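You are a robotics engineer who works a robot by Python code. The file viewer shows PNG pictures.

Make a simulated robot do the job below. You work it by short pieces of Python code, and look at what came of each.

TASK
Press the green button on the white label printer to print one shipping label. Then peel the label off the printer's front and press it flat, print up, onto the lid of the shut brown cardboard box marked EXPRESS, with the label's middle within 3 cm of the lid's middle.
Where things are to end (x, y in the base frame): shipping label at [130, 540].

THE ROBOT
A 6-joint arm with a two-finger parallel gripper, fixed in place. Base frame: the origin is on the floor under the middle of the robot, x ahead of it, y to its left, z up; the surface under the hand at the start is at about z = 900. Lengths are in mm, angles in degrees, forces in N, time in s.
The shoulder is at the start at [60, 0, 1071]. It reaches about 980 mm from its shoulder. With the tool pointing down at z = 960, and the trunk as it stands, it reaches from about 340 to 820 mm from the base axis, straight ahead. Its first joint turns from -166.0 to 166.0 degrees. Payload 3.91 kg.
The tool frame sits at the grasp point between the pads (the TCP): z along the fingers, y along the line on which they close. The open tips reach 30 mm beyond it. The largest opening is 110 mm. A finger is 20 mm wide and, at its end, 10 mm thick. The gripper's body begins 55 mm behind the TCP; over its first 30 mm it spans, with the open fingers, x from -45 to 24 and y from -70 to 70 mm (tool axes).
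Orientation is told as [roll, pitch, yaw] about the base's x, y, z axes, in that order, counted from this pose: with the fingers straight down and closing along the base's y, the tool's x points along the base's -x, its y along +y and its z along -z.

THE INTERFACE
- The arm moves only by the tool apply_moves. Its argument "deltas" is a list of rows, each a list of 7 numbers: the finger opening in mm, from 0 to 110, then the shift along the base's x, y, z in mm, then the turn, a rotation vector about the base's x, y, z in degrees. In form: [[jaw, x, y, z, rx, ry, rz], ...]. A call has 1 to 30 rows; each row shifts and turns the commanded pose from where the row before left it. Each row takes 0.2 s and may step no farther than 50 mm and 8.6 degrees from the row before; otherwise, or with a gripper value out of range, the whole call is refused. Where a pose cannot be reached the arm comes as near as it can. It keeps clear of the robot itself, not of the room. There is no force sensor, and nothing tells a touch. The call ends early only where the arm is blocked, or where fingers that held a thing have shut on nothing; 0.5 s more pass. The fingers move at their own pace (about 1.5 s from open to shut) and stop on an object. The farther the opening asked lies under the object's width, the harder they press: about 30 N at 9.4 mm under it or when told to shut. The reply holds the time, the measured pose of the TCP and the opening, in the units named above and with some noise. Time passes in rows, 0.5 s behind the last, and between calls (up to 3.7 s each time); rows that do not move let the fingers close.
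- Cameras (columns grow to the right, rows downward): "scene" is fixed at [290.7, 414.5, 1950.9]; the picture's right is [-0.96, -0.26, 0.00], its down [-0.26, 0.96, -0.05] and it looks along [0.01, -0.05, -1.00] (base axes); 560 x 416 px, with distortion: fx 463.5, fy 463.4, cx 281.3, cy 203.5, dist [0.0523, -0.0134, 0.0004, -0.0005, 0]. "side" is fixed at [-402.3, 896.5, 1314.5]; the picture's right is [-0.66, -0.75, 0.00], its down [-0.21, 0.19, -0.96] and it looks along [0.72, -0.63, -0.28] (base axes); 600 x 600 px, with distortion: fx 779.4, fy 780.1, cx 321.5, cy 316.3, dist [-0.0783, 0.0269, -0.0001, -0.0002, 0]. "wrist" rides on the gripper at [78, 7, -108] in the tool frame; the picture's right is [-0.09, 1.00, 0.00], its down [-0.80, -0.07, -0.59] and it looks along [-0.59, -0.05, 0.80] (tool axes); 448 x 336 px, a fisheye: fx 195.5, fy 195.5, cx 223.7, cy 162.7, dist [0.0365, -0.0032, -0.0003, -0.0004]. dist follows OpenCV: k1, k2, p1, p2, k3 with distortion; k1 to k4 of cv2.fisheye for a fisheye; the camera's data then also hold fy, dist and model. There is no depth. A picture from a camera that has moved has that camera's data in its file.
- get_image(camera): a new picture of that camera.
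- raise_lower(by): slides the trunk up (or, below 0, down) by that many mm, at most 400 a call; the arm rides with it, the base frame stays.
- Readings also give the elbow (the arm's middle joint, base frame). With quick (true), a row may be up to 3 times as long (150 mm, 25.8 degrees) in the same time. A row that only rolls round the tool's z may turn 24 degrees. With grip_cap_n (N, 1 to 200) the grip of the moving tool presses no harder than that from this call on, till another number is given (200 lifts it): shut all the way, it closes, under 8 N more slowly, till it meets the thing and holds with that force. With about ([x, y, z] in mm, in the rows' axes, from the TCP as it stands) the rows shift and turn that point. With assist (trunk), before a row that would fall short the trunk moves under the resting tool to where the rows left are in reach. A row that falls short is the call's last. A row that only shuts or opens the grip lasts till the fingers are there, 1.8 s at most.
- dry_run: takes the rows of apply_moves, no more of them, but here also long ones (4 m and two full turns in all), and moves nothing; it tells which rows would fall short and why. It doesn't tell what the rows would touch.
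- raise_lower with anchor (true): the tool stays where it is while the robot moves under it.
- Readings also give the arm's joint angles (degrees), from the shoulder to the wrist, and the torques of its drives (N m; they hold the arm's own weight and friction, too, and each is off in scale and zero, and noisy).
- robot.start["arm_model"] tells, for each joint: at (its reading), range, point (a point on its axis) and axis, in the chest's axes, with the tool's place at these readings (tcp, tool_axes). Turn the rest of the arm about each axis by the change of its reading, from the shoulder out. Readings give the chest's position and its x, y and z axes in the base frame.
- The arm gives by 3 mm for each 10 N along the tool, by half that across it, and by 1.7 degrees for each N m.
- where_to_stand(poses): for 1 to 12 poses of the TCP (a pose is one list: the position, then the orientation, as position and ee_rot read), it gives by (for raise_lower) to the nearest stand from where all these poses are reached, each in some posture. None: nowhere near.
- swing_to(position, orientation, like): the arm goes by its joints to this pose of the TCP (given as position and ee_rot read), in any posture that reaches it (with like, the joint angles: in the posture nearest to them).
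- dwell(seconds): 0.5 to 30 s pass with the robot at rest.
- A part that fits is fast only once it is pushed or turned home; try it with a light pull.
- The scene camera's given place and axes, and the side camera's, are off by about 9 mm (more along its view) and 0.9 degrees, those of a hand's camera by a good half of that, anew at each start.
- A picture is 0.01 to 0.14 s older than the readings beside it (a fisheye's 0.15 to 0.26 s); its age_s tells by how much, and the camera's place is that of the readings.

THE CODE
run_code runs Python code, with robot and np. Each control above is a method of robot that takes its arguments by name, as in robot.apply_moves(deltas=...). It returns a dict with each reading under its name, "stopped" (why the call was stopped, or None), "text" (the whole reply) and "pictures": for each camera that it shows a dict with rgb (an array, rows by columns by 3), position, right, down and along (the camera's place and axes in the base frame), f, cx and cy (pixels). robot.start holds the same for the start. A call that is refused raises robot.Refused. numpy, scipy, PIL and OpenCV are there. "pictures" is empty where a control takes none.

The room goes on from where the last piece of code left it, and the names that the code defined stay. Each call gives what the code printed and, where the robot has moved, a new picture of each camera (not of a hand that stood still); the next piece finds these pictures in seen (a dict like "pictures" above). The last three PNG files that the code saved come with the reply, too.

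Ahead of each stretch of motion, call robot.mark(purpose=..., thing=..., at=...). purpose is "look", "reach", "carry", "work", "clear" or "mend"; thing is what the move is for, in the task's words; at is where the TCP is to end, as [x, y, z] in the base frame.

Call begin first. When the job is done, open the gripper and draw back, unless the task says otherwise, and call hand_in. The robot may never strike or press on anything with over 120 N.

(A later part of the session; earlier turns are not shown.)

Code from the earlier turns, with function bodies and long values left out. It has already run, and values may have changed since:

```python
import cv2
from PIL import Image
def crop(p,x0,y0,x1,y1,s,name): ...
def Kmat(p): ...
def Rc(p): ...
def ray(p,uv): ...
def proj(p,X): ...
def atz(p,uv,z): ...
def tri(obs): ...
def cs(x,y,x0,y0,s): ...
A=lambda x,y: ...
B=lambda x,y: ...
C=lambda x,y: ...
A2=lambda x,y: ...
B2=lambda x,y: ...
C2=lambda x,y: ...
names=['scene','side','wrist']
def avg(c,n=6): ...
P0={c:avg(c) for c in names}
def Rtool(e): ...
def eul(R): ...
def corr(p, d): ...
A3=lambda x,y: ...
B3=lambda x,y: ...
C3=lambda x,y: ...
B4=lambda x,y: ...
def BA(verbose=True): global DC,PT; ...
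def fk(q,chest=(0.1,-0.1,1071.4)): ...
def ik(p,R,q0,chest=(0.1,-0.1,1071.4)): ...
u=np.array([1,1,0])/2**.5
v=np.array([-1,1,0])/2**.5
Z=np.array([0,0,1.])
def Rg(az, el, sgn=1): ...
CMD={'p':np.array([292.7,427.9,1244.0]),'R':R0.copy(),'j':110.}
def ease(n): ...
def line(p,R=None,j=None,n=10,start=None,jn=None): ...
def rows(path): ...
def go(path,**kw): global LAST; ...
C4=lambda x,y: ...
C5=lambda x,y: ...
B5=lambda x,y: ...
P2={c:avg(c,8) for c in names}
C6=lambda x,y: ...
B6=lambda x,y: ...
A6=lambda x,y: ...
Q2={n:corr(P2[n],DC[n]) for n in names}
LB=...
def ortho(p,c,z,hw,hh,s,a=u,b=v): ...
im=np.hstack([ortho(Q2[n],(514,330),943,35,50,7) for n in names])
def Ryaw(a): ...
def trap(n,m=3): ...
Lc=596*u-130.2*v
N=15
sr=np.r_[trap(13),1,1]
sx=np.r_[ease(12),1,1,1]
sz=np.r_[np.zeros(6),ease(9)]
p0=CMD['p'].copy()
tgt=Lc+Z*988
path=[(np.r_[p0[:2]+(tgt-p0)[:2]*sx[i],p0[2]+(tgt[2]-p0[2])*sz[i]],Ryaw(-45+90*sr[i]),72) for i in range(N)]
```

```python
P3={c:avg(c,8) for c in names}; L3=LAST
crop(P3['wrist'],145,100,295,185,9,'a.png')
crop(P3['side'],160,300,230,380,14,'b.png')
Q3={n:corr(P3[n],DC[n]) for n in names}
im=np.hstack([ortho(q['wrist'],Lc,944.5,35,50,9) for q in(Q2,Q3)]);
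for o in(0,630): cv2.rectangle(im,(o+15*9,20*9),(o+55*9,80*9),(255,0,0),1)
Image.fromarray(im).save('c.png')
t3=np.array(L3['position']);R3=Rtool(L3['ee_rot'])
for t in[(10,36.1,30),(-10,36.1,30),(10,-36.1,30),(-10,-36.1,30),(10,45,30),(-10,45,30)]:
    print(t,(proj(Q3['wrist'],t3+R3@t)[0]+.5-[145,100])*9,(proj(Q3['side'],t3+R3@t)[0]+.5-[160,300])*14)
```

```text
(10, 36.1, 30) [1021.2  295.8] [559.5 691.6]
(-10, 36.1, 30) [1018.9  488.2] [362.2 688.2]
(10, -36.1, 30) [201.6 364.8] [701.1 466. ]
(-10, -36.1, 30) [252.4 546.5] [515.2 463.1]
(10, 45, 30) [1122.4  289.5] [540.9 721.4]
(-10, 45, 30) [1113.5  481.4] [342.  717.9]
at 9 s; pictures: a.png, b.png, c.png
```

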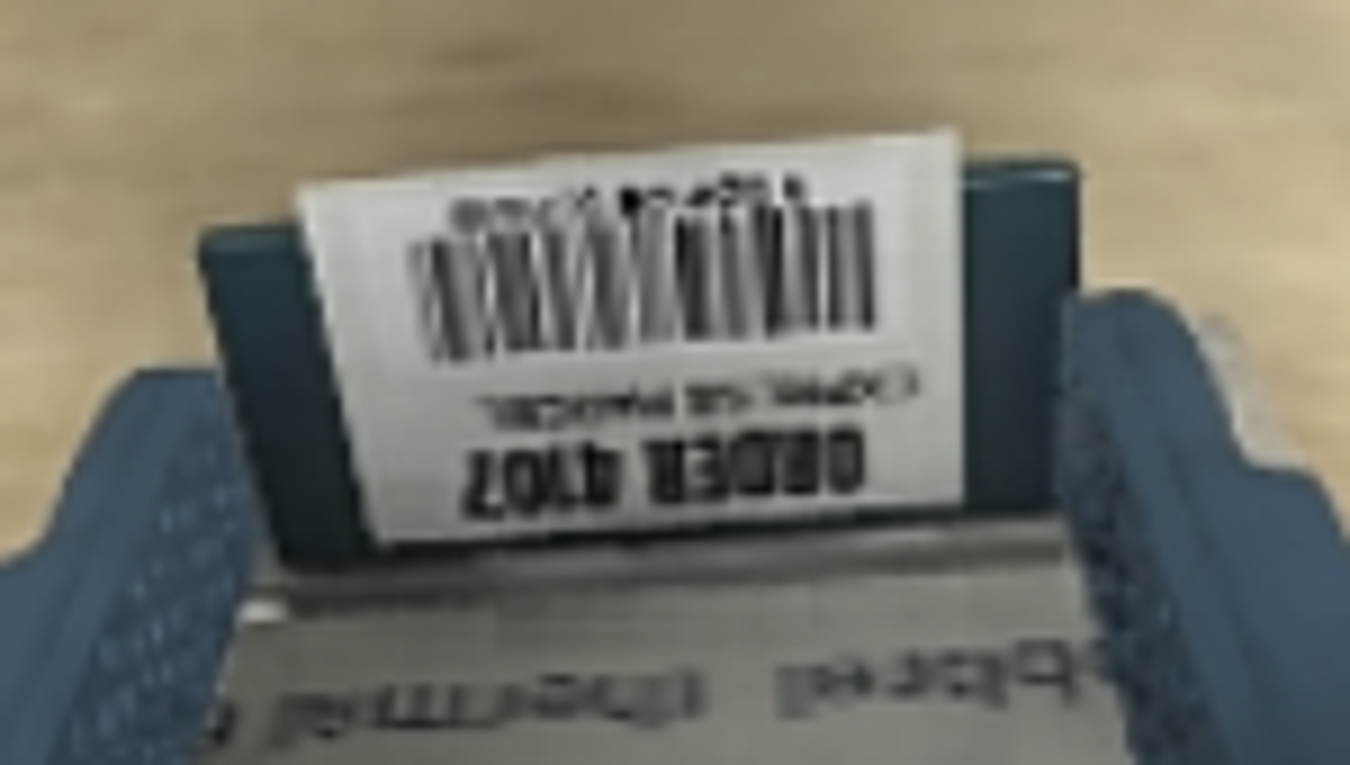

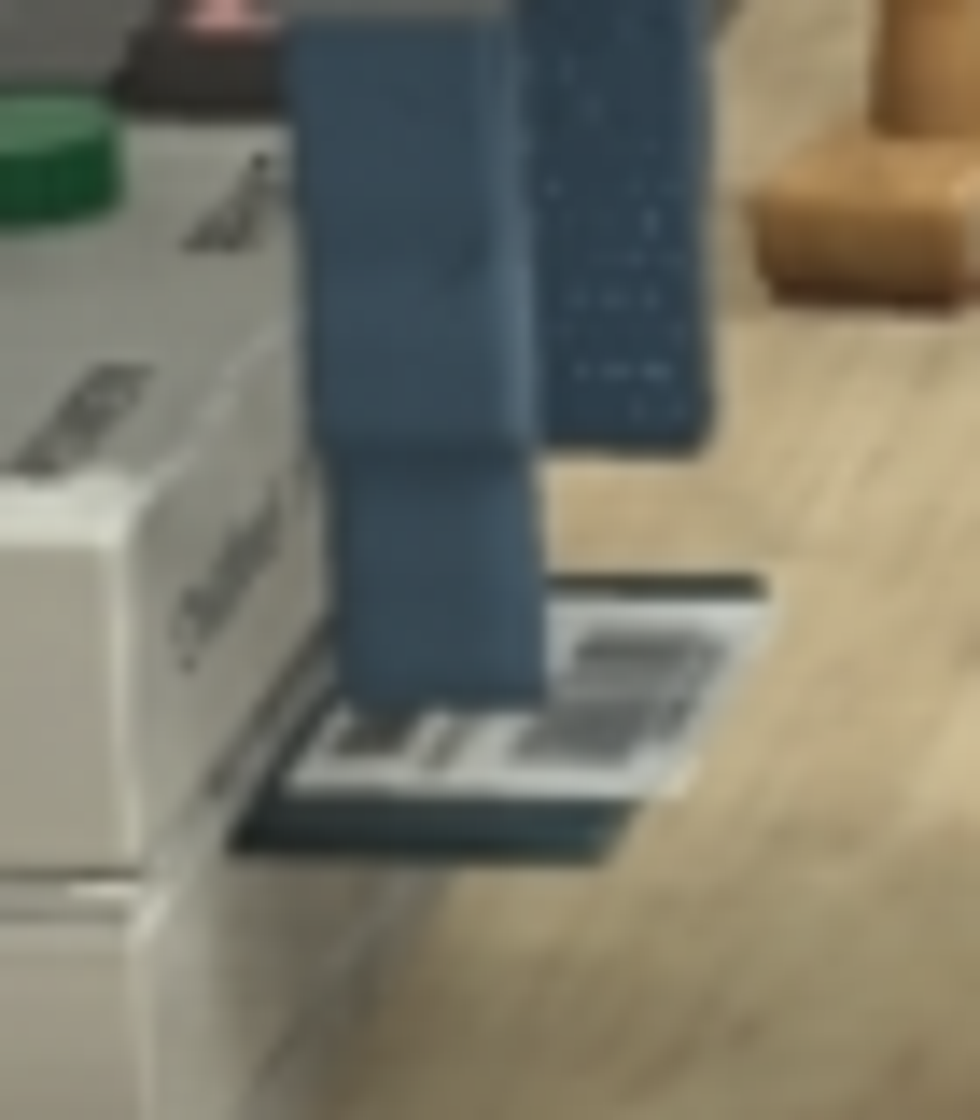

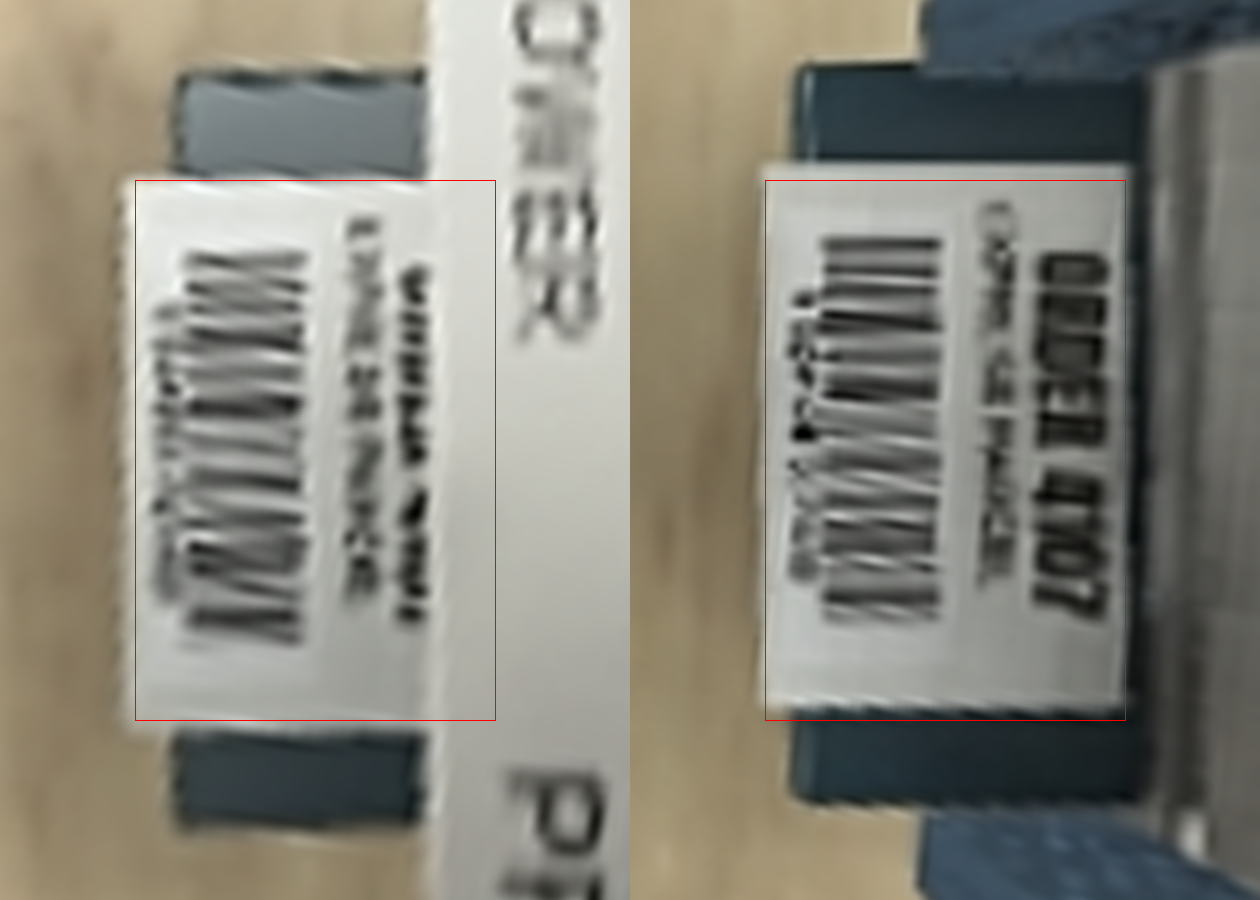

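```python
tgt=Lc+Z*971.8
robot.mark(purpose='reach',thing='shipping label',at=tgt.tolist())
r=go(line(tgt,None,68,n=5))
P4={c:avg(c,8) for c in ('wrist','side')}; L4=LAST
crop(P4['wrist'],145,100,295,195,9,'a.png')
crop(P4['side'],160,300,230,380,14,'b.png')
```

```text
clock: 10.5
position: [513.0, 328.1, 974.5]
ee_rot: [0.0, -0.2, 45.0]
opening: 68.3
joint angles: [-36.0, 33.1, 0.0, 96.5, 0.1, 50.3, -8.9]
joint torques: [-0.16, -18.93, -0.09, -6.04, -0.16, -0.14, 0.2]
elbow: [264.2, 148.3, 1383.7]
joints allow a turn about the tool's z of: [180.0, -160.0]
trunk travel left (down, up): [-496.0, 114.0]
chest position: [-0.1, -0.3, 1071.5]
chest axes: [[1.0, 0.0, 0.0002], [0.0, 1.0, 0.0001], [-0.0002, -0.0001, 1.0]]
stopped None cmd [513.5 329.4 971.8] [ 0.  0. 45.]
at 11 s; pictures: scene, wrist, side, a.png, b.png
```

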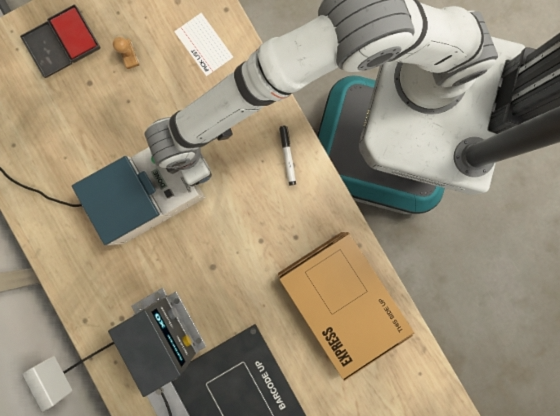

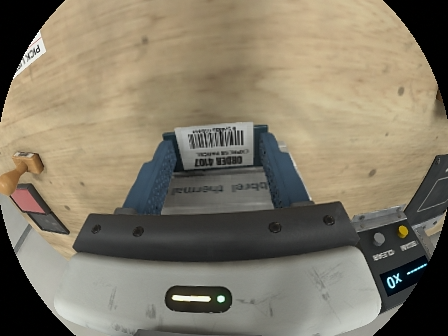

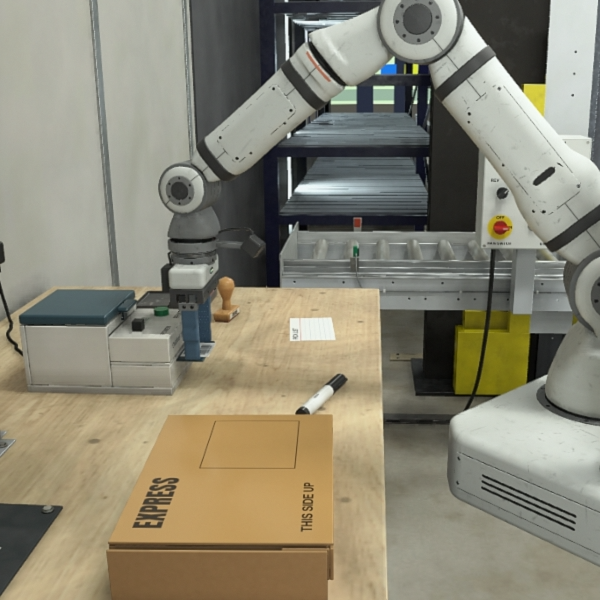

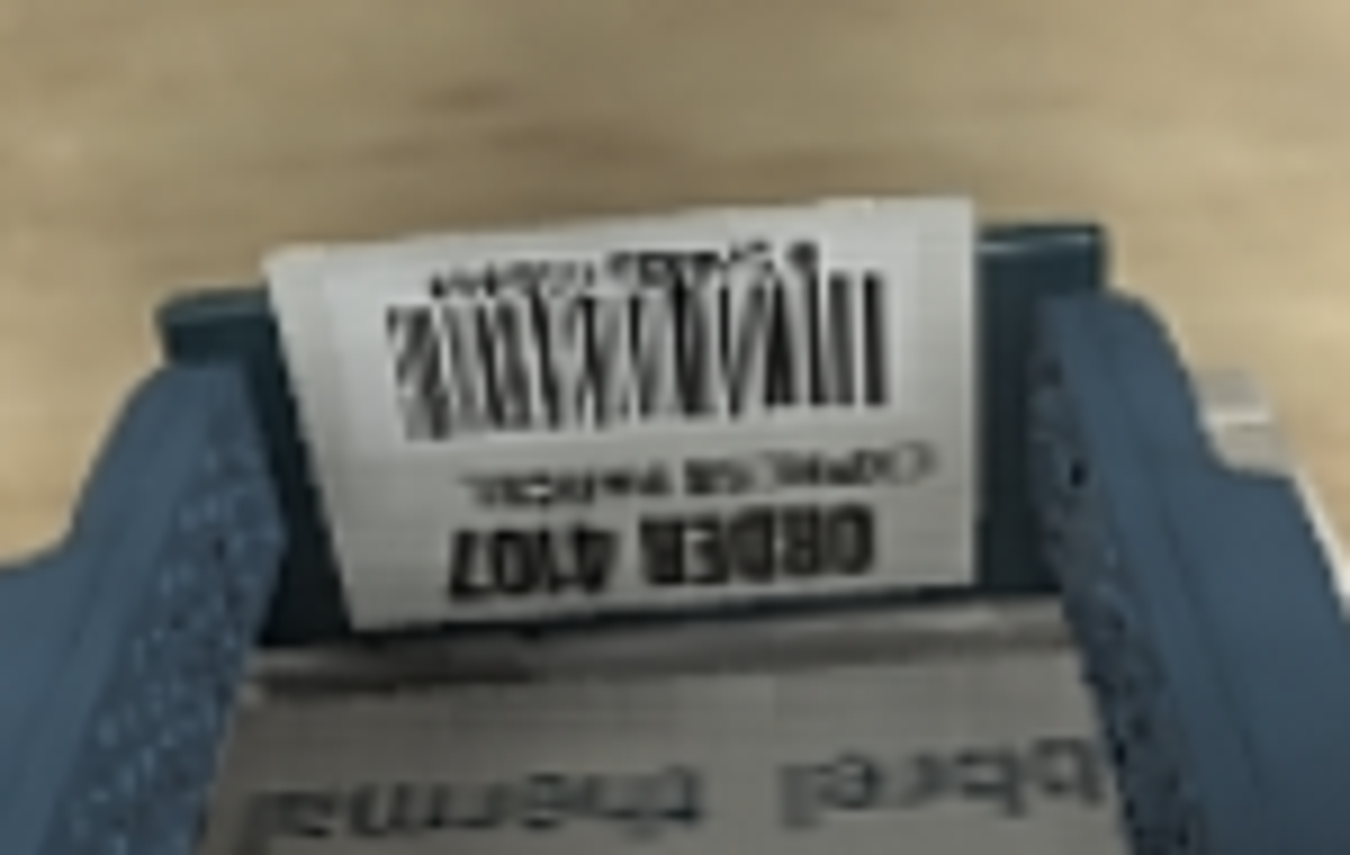

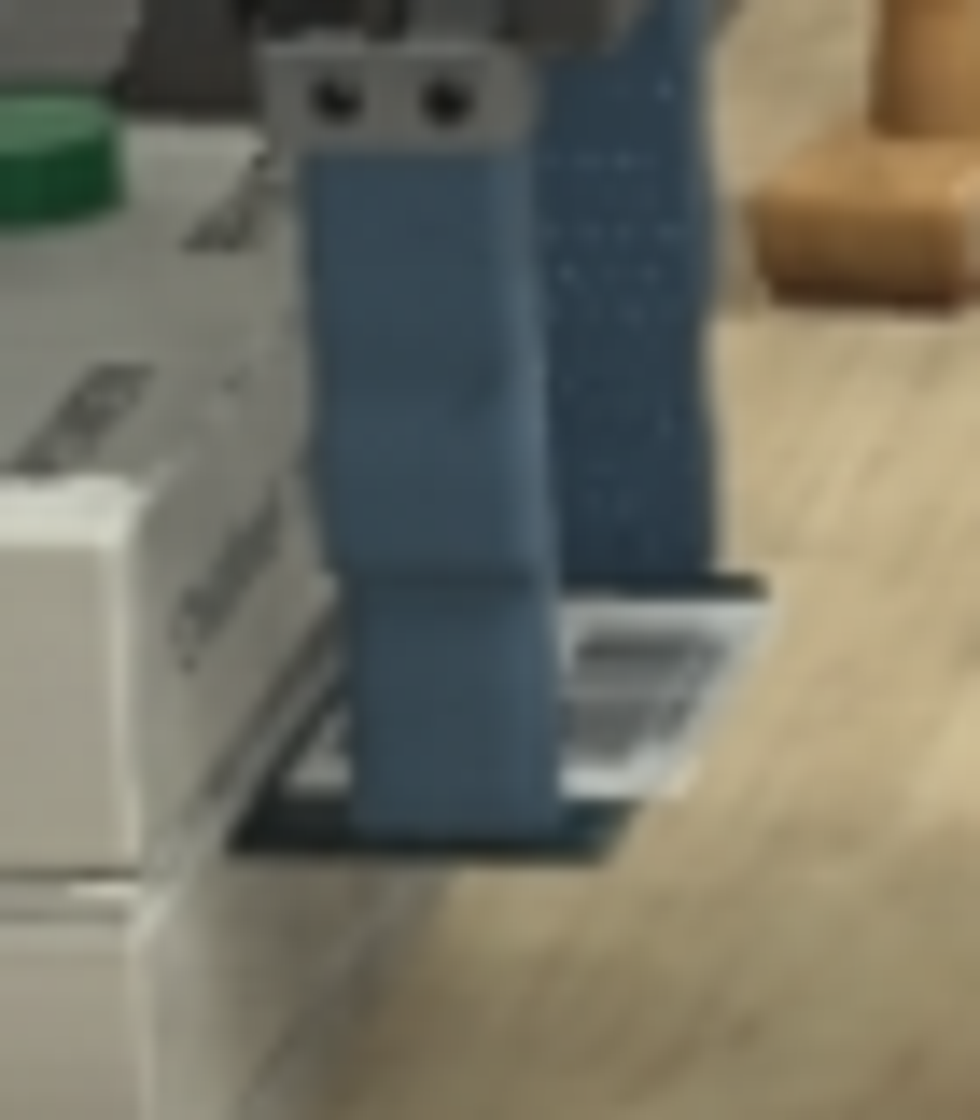

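```python
tgt=Lc+Z*972.8
robot.mark(purpose='reach',thing='shipping label',at=tgt.tolist())
r=go([(tgt,CMD['R'],54),(tgt,CMD['R'],54)])
P5={c:avg(c,8) for c in ('wrist','side')}; L5=LAST
crop(P5['wrist'],145,100,295,195,9,'a.png')
crop(P5['side'],160,300,230,380,14,'b.png')
```

```text
clock: 11.0
position: [512.8, 328.2, 974.5]
ee_rot: [0.0, -0.1, 45.0]
opening: 59.7
joint angles: [-36.0, 33.1, 0.0, 96.5, 0.1, 50.4, -8.9]
joint torques: [-0.07, -19.08, -0.16, -6.0, -0.3, -0.44, 0.09]
elbow: [264.2, 148.3, 1383.7]
joints allow a turn about the tool's z of: [180.0, -160.0]
trunk travel left (down, up): [-496.0, 114.0]
chest position: [0.0, -0.2, 1071.4]
chest axes: [[1.0, 0.0, 0.0002], [0.0, 1.0, 0.0], [-0.0002, 0.0, 1.0]]
stopped None cmd [513.5 329.4 972.8] [ 0.  0. 45.]
at 11 s; pictures: scene, wrist, side, a.png, b.png
```

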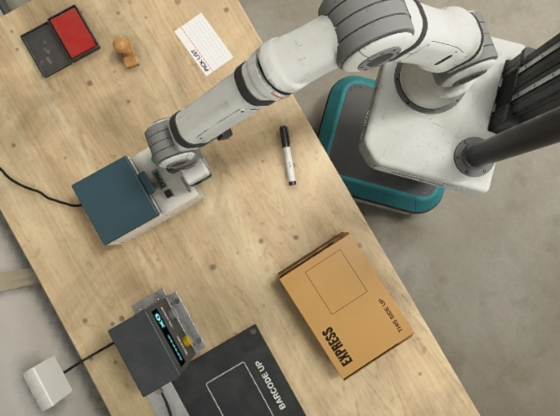

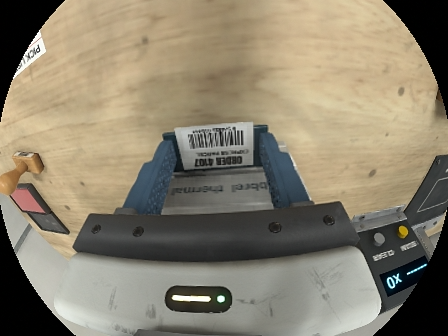

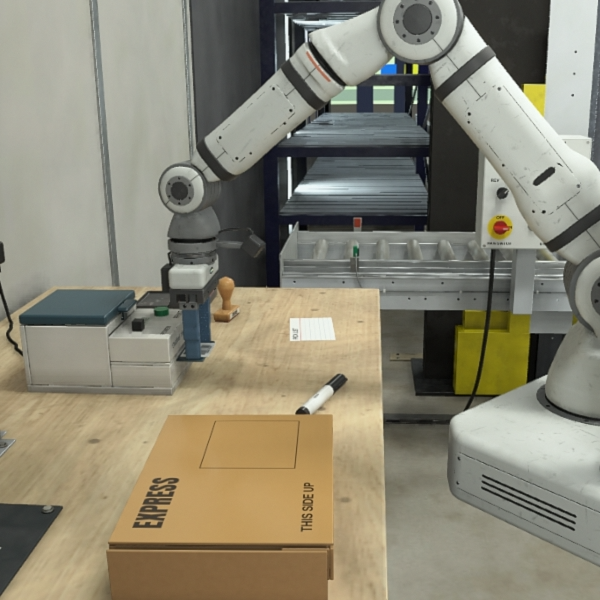

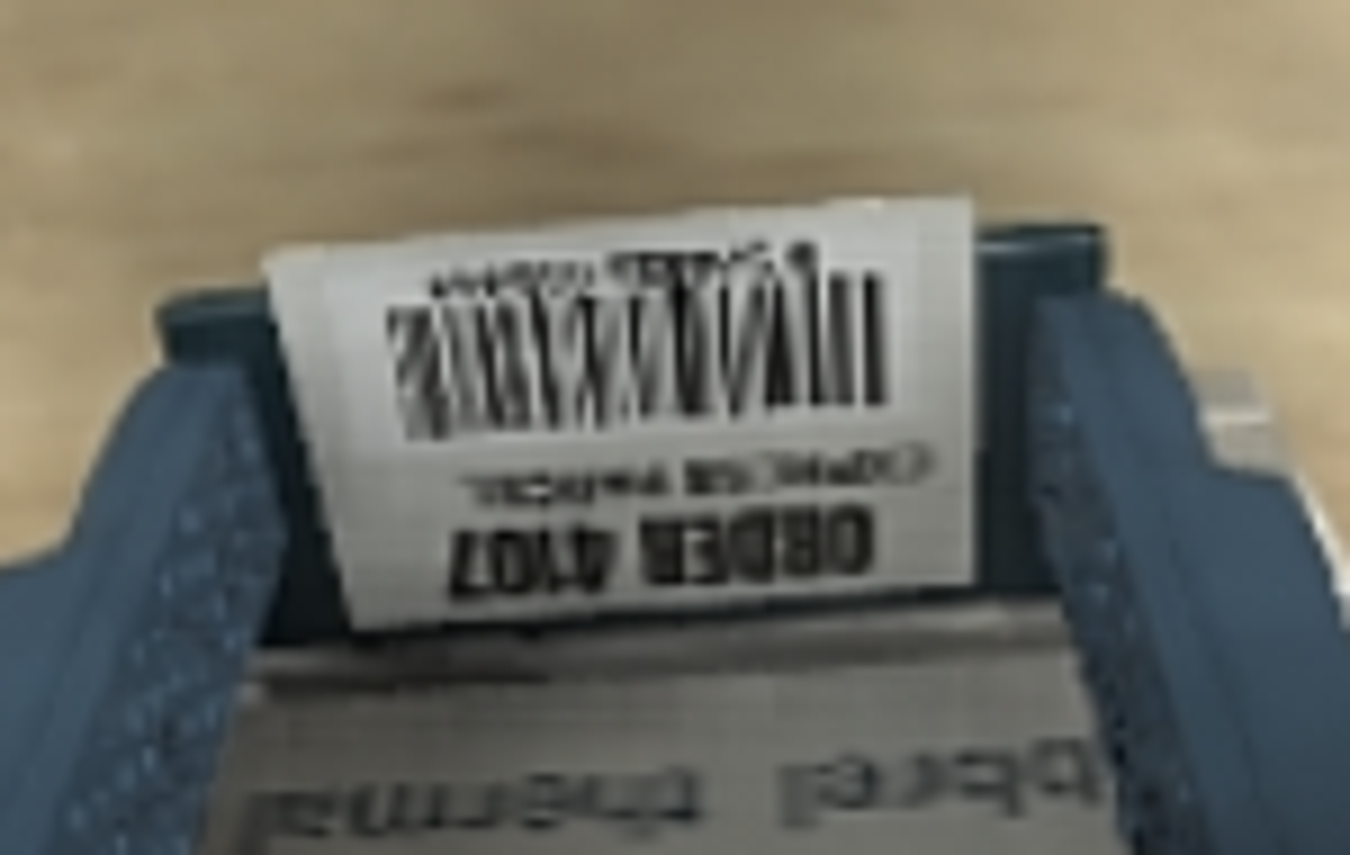

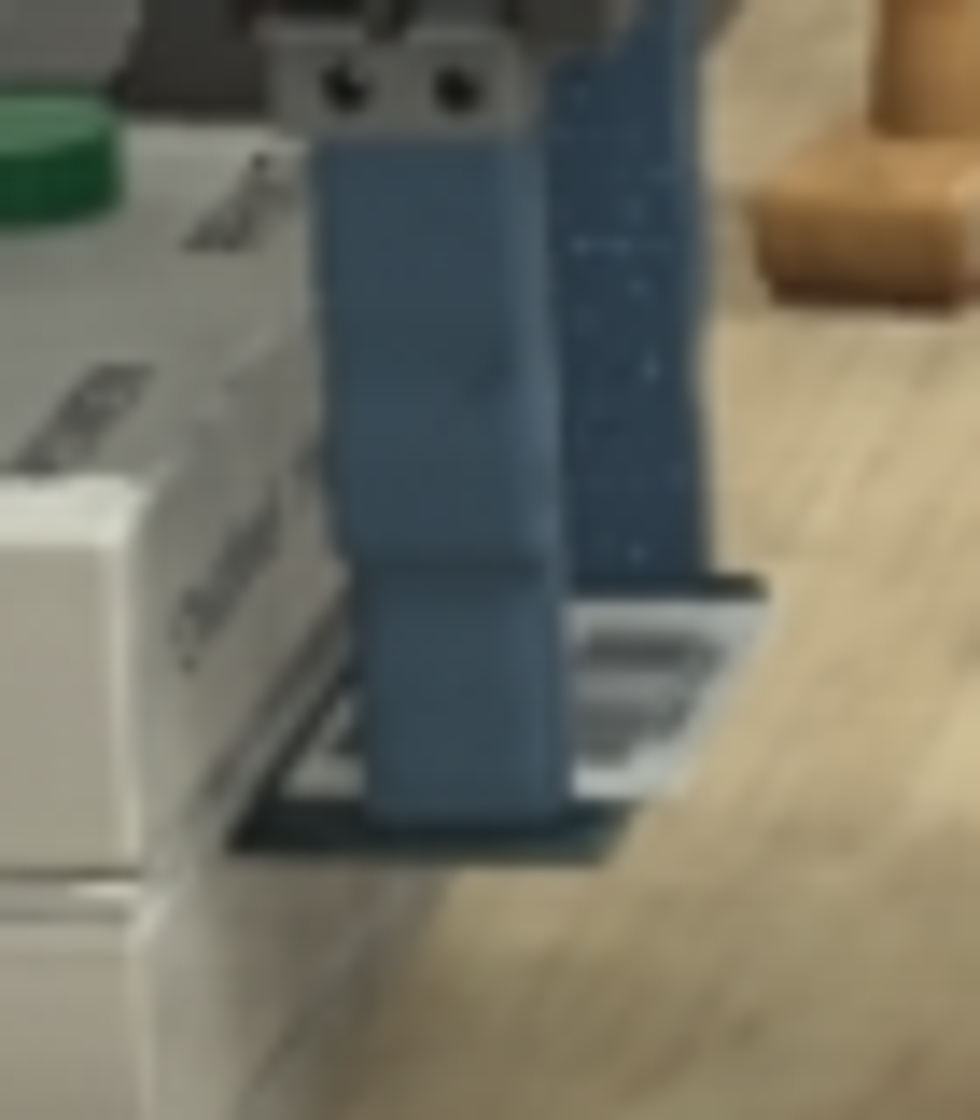

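```python
r=robot.dwell(seconds=0.5);print(r['text'])
P5={c:avg(c,8) for c in ('wrist','side')}; L5=r
crop(P5['wrist'],145,100,295,195,9,'a.png')
```

```text
clock: 11.5
position: [512.7, 328.3, 974.8]
ee_rot: [0.0, -0.2, 45.0]
opening: 53.7
joint angles: [-36.1, 33.1, 0.0, 96.5, 0.1, 50.3, -8.9]
joint torques: [0.42, -19.51, -0.21, -5.33, -0.23, -0.33, 0.11]
elbow: [260.6, 149.6, 1385.5]
trunk travel left (down, up): [-496.0, 114.0]
chest position: [-0.2, -0.3, 1071.4]
chest axes: [[1.0, 0.0, 0.0003], [0.0, 1.0, 0.0001], [-0.0003, -0.0001, 1.0]]
at 12 s; pictures: scene, wrist, side, a.png
```

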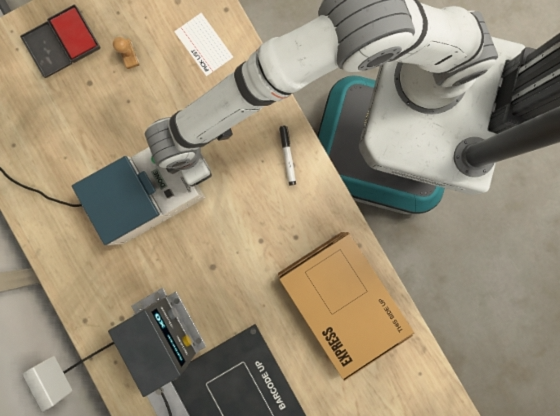

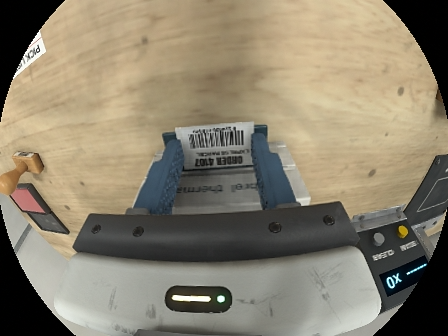

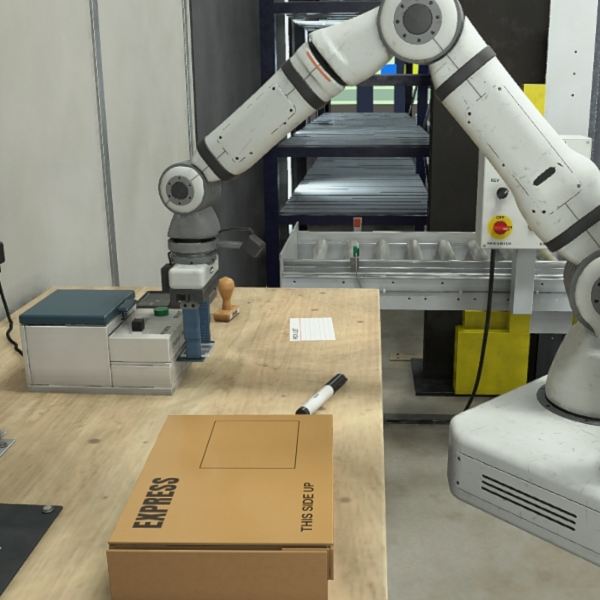

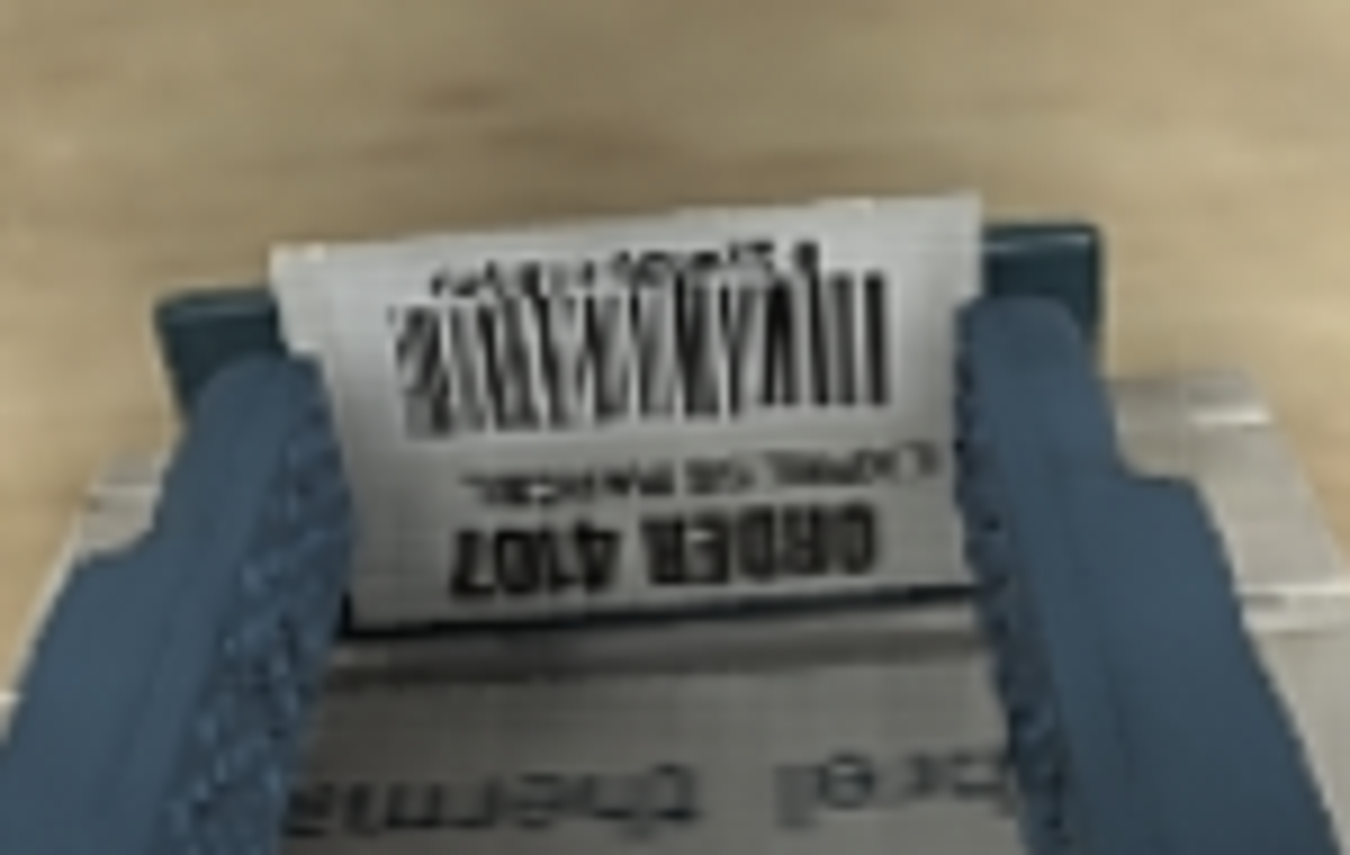

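```python
np.set_printoptions(precision=2,suppress=True)
print(P4['wrist']['position'],P5['wrist']['position'],P4['wrist']['along']*100,P5['wrist']['along']*100)
print(np.array([robot.get_image(camera='wrist')['pictures']['wrist']['position'] for _ in range(5)]))
P5={c:avg(c,16) for c in ('wrist','side')}
def big(p,x0,y0,x1,y1,s,lo=0,hi=255,m=Image.LANCZOS):
    a=np.clip((p['rgb'][y0:y1,x0:x1].astype(float)-lo)*255/(hi-lo),0,255).astype(np.uint8)
    return np.array(Image.fromarray(a).resize(((x1-x0)*s,(y1-y0)*s),m))
Image.fromarray(np.vstack([big(p['wrist'],160,115,275,178,11,90,230) for p in(P4,P5)])).save('a.png')
Image.fromarray(np.hstack([big(p['side'],170,290,220,370,13) for p in(P4,P5)])).save('b.png')
```

```text
[ 452.4  278.9 1083.4] [ 452.1  279.1 1083.6] [ 45.7   38.23 -80.32] [ 45.7   38.27 -80.29]
[[ 452.1  279.1 1083.6]
 [ 452.1  279.1 1083.6]
 [ 452.1  279.1 1083.6]
 [ 452.1  279.1 1083.6]
 [ 452.1  279.1 1083.6]]
at 12 s; pictures: a.png, b.png
```

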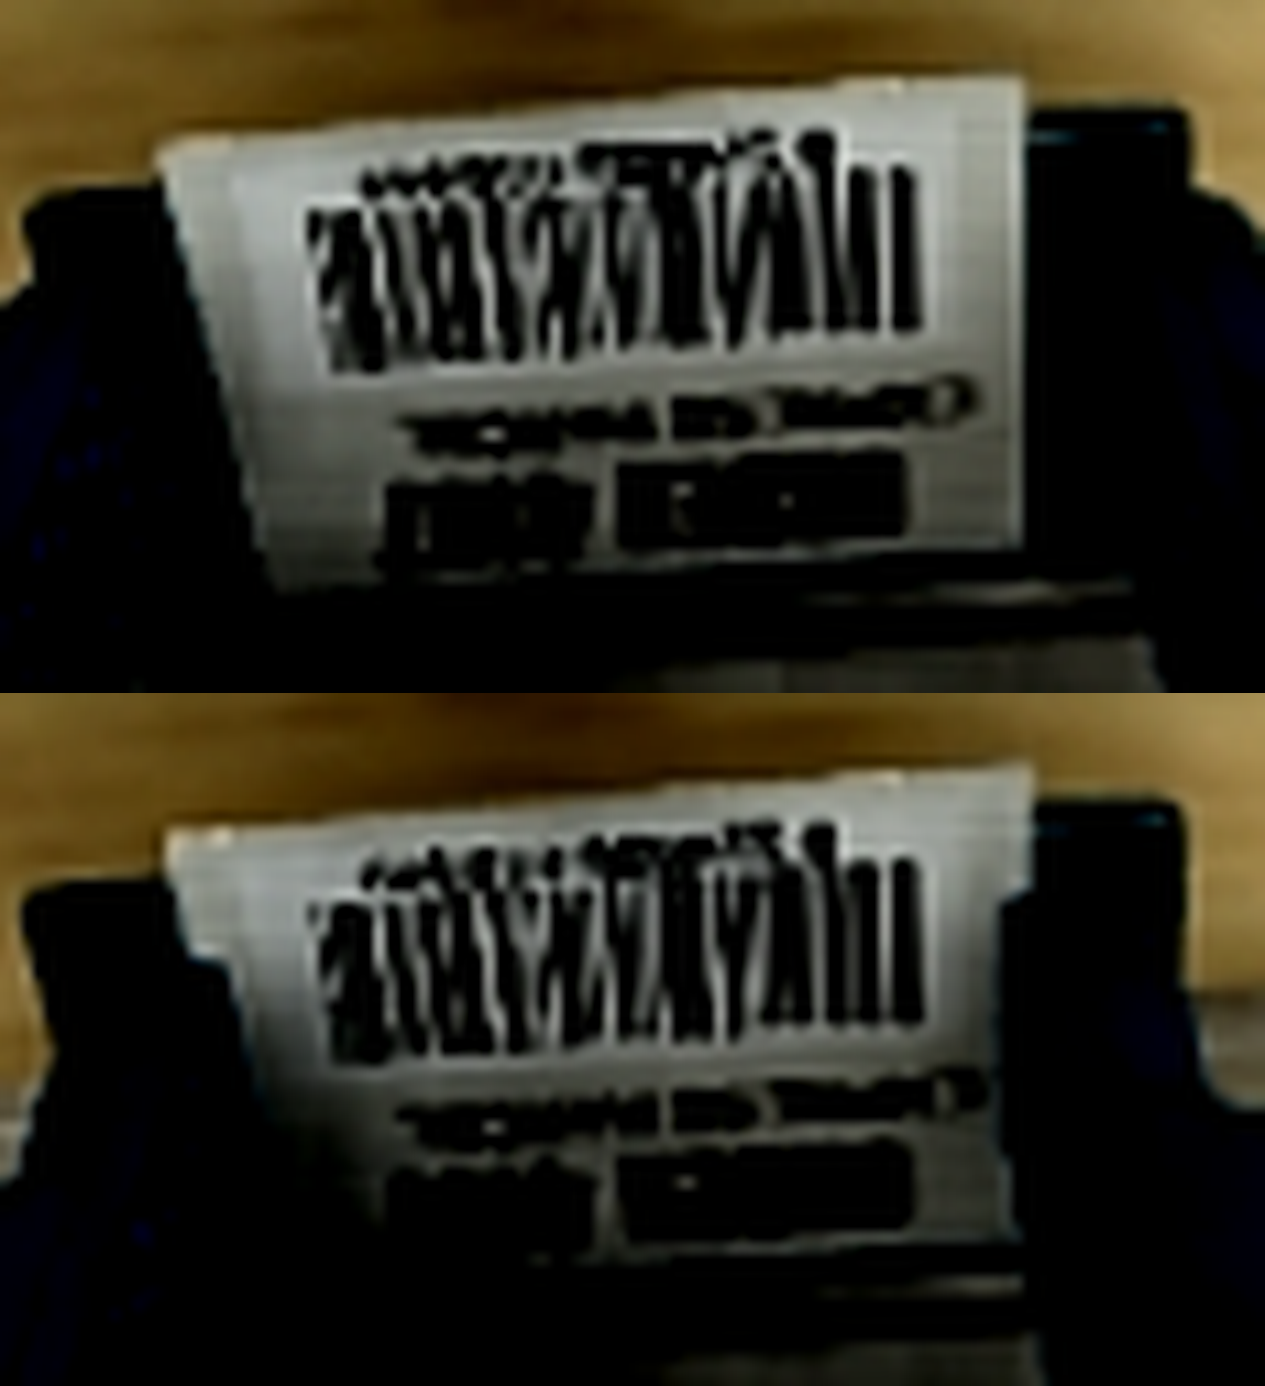

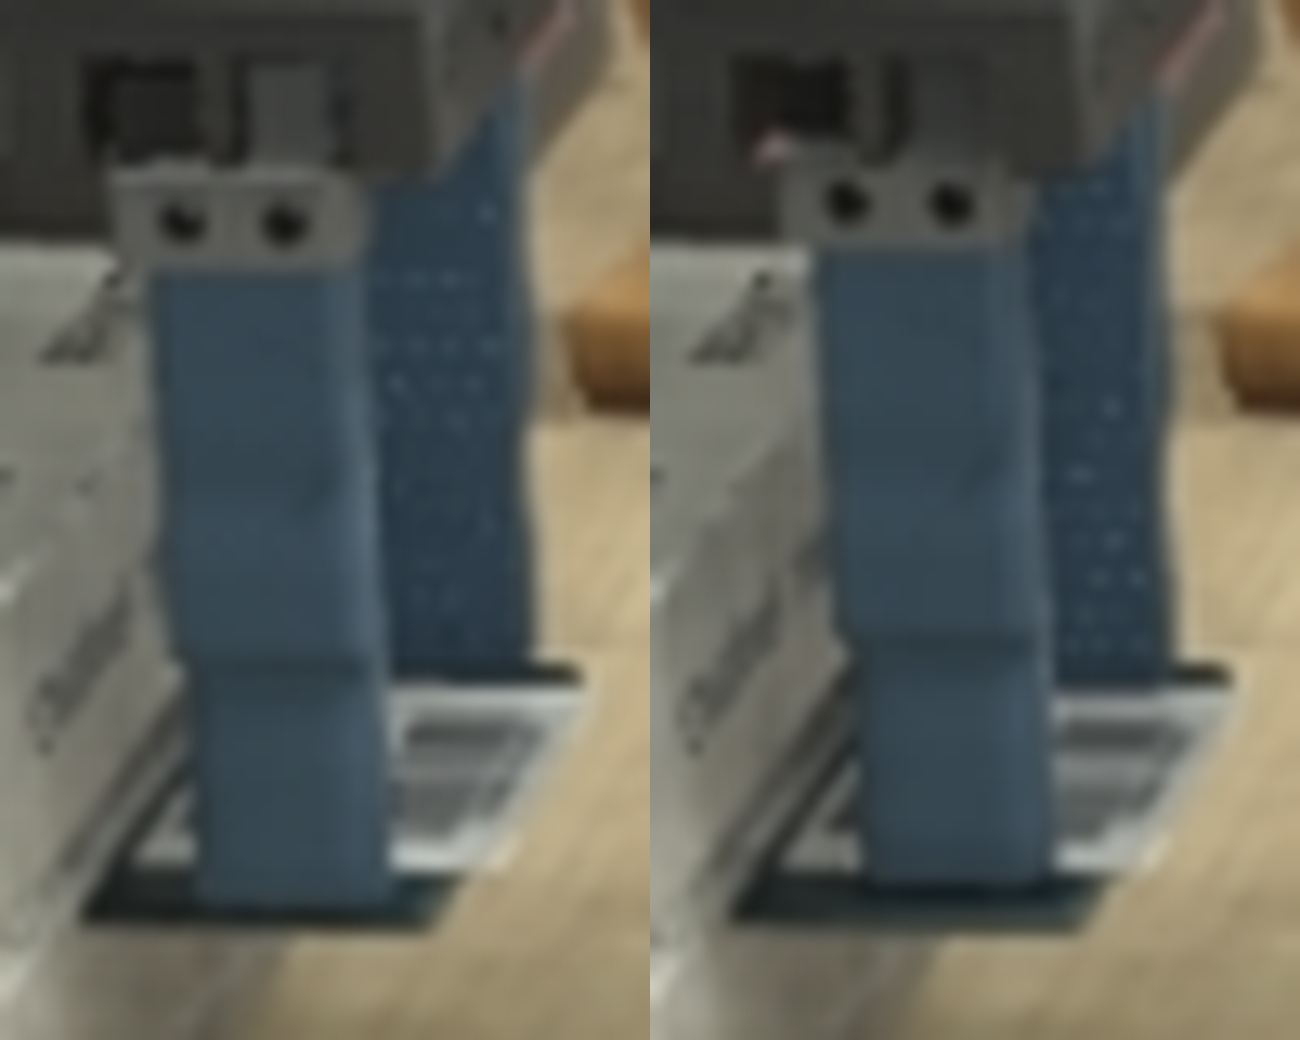

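```python
tgt=Lc+Z*978.5
robot.mark(purpose='work',thing='shipping label',at=tgt.tolist())
r=go(line(tgt,None,54,n=3))
P6={c:avg(c,8) for c in ('wrist','side')}; L6=LAST
Image.fromarray(np.vstack([big(p['wrist'],150,110,285,180,9) for p in(P5,P6)])).save('a.png')
Image.fromarray(np.hstack([big(p['side'],170,310,220,370,13) for p in(P5,P6)])).save('b.png')
```

```text
clock: 12.4
position: [512.1, 329.1, 979.1]
ee_rot: [0.0, -0.1, 45.0]
opening: 54.3
joint angles: [-36.1, 32.7, 0.0, 96.4, 0.0, 50.8, -8.9]
joint torques: [-0.2, -22.73, -0.3, -7.56, -0.06, 0.04, 0.05]
elbow: [258.9, 144.0, 1384.0]
joints allow a turn about the tool's z of: [180.0, -160.0]
trunk travel left (down, up): [-496.0, 114.0]
chest position: [0.2, -0.1, 1071.3]
chest axes: [[1.0, 0.0, -0.0001], [0.0, 1.0, -0.0001], [0.0001, 0.0001, 1.0]]
stopped None cmd [513.5  329.37 978.5 ] [ 0.  0. 45.]
at 12 s; pictures: scene, wrist, side, a.png, b.png
```

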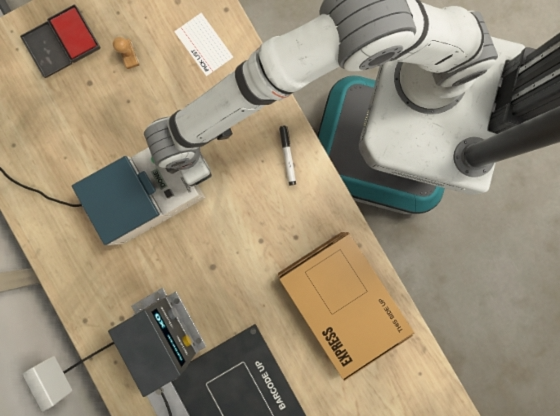

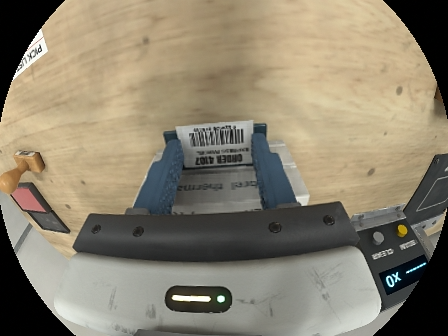

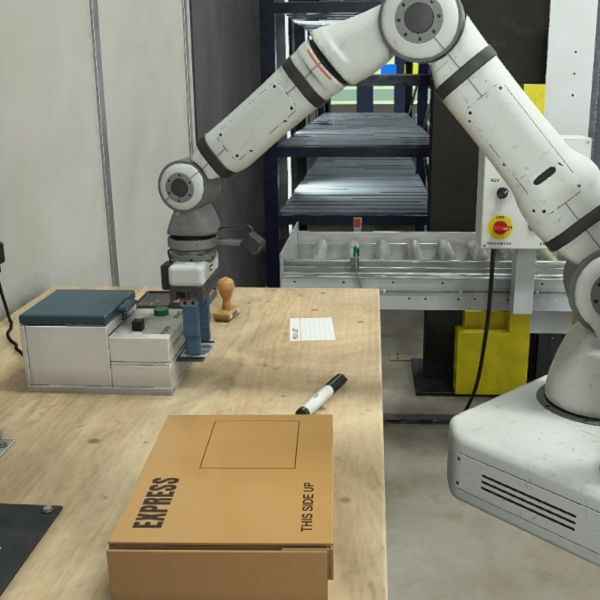

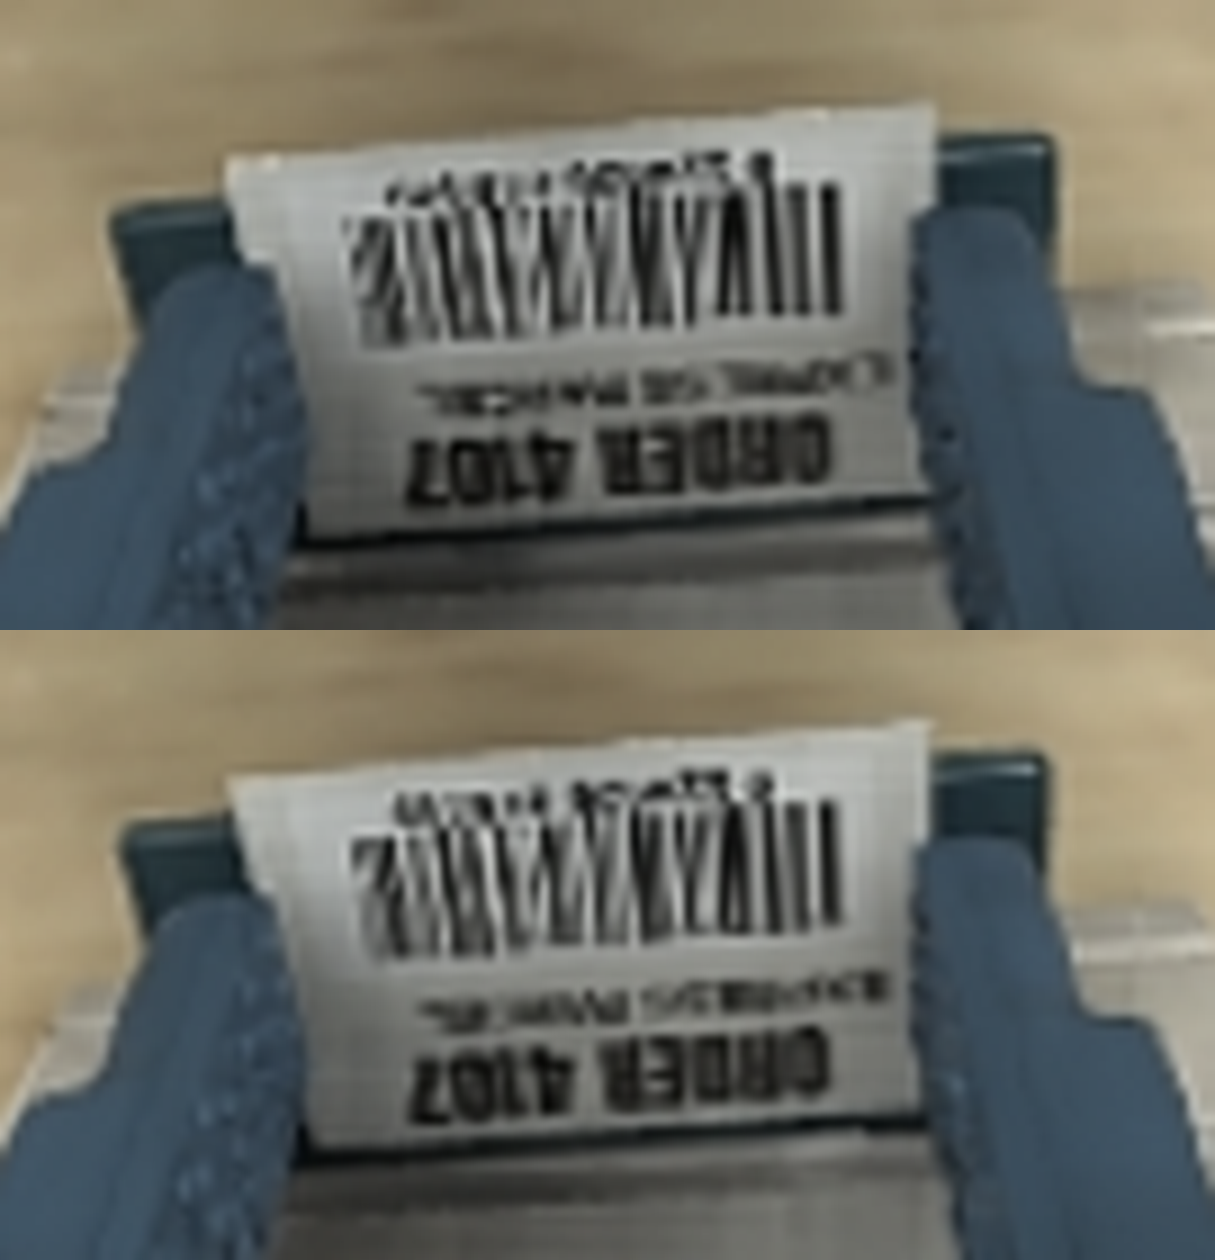

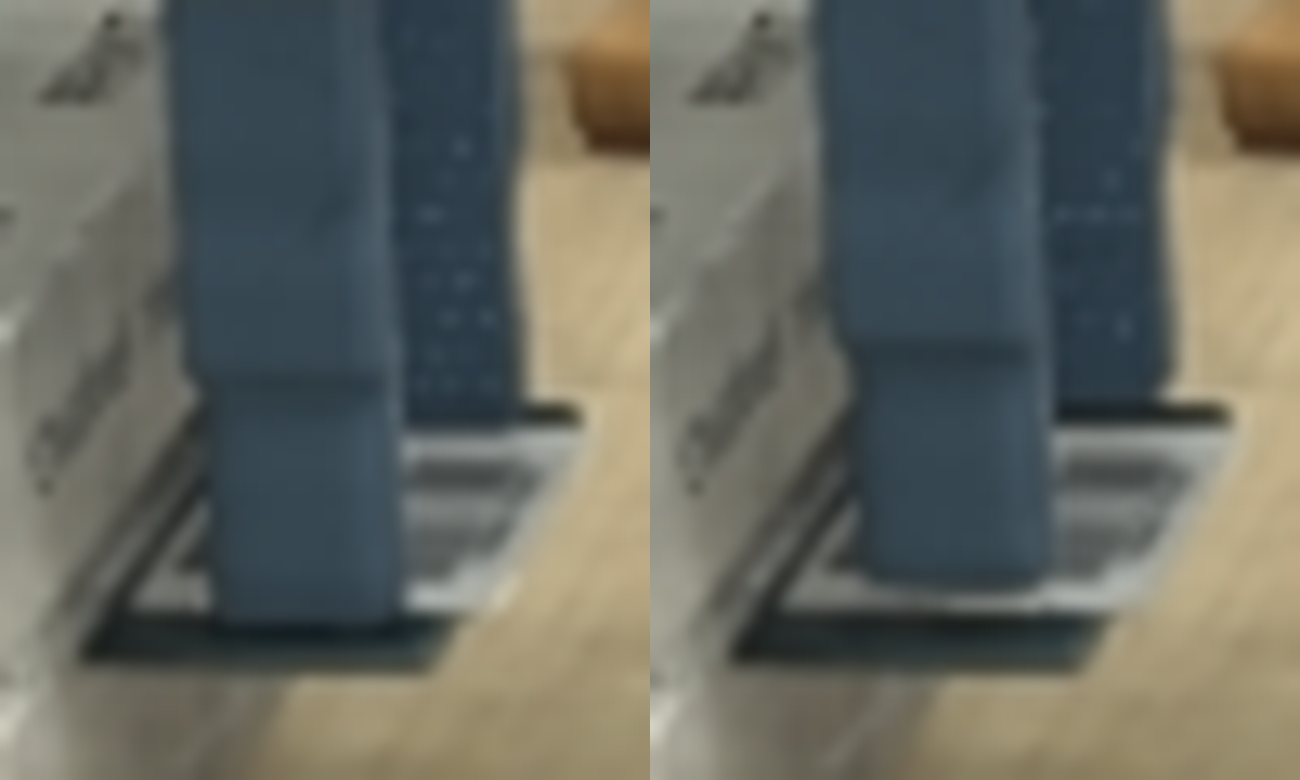

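```python
ims=[]
for p in (P3,P4,P6):
    ims.append(ortho(corr(p['wrist'],DC['wrist']),Lc-10*u,945,20,48,12))
Image.fromarray(np.hstack(ims)).save('a.png')
def edges(prof,s,off):
    g=np.gradient(cv2.GaussianBlur(prof.reshape(-1,1),(1,0),0,sigmaY=3).ravel())
    from scipy.signal import find_peaks
    i,_=find_peaks(abs(g),height=abs(g).max()*.25);return [(round(float((k+.5)/s-off),2),int(np.sign(g[k]))) for k in i]
for im in ims:
    g=im.astype(float).mean(2)
    print('across',edges(g[:,int(15.5*12):int(18*12)].mean(1),12,48))
    b=im.astype(float)[:,:,2]
    for vv in(-37,-27,0,27,37):
        k=int((48-1.5-vv)*12);print('  along',vv,[(round(586+a,2),s) for a,s in edges((g if abs(vv)>30 else b)[k-18:k+18,:230].mean(0),12,20)])
for p in(P0,P2,P6): print(p['side']['rgb'][337:365,190:200].astype(float).mean((1,2)).round())
```

```text
across [(-42.88, -1), (-31.88, 1), (-23.62, -1), (-21.96, 1), (-20.54, -1), (-19.54, 1), (-18.21, -1), (-16.62, 1), (-15.46, -1), (-13.96, -1), (-12.71, 1), (-10.96, -1), (-9.79, 1), (-8.62, -1), (-6.62, -1), (-5.71, 1), (-4.62, -1), (-2.46, -1), (-1.46, 1), (-0.29, -1), (2.54, 1), (4.62, -1), (6.62, 1), (7.71, -1), (8.71, 1), (11.62, 1), (12.71, -1), (15.62, -1), (16.88, 1), (19.12, 1), (28.29, -1), (39.38, 1)]
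  along -37 [(578.38, -1), (581.12, -1)]
  along -27 [(575.21, 1)]
  along 0 [(575.38, 1), (578.88, -1), (581.21, 1)]
  along 27 [(575.71, 1)]
  along 37 [(578.88, -1), (580.04, 1), (581.04, -1)]
across [(-41.79, -1), (-29.96, 1), (-21.71, -1), (-20.54, 1), (-19.29, -1), (-17.62, 1), (-16.71, -1), (-15.62, 1), (-13.79, -1), (-12.88, 1), (-12.04, -1), (-10.88, 1), (-9.21, -1), (-8.21, 1), (-7.12, -1), (-5.38, -1), (-4.29, 1), (-1.62, -1), (-0.46, 1), (2.46, -1), (3.62, 1), (6.79, -1), (7.96, 1), (9.38, -1), (10.96, 1), (11.88, -1), (12.88, 1), (15.62, 1), (16.71, -1), (19.62, -1), (20.62, 1), (30.29, -1), (41.29, 1)]
  along -37 [(578.29, -1), (580.96, -1)]
  along -27 [(575.04, 1)]
  along 0 [(575.46, 1), (578.54, -1), (579.62, 1), (581.79, 1), (582.96, -1)]
  along 27 [(575.79, 1)]
  along 37 [(578.79, -1), (579.88, 1), (580.88, -1)]
across [(-42.79, -1), (-41.46, 1), (-32.12, 1), (-18.62, -1), (-16.71, 1), (-14.79, -1), (-13.62, 1), (-11.88, -1), (-10.96, 1), (-9.88, -1), (-5.04, -1), (-2.96, -1), (-1.29, 1), (0.96, -1), (2.46, 1), (3.46, -1), (4.71, 1), (5.79, -1), (7.29, 1), (9.62, 1), (10.71, -1), (14.46, 1), (28.96, -1), (40.38, 1)]
  along -37 [(580.21, -1), (582.88, -1)]
  along -27 [(577.04, 1)]
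  along 0 [(577.38, 1), (580.79, -1), (583.62, 1)]
  along 27 [(577.62, 1)]
  along 37 [(580.71, -1), (581.96, 1), (582.96, -1)]
[171. 168. 167. 146.  82.  77.  79.  80.  79.  79.  80.  82.  82.  83.
  82.  82.  81.  82.  83.  83.  83.  80.  74.  65.  83. 143. 152. 151.]
[162. 160. 160. 137.  68. 109. 171. 162. 141. 129. 139. 154. 148. 153.
 153. 152. 156. 173. 198. 163.  82.  70.  71.  65.  71. 113. 121. 119.]
[ 58.  63.  67.  70.  72.  73.  73.  72.  71.  71.  70.  70.  70.  71.
  71.  69.  65.  61.  83. 109.  49.  36.  48.  58.  75. 126. 133. 132.]
at 12 s; pictures: a.png
```

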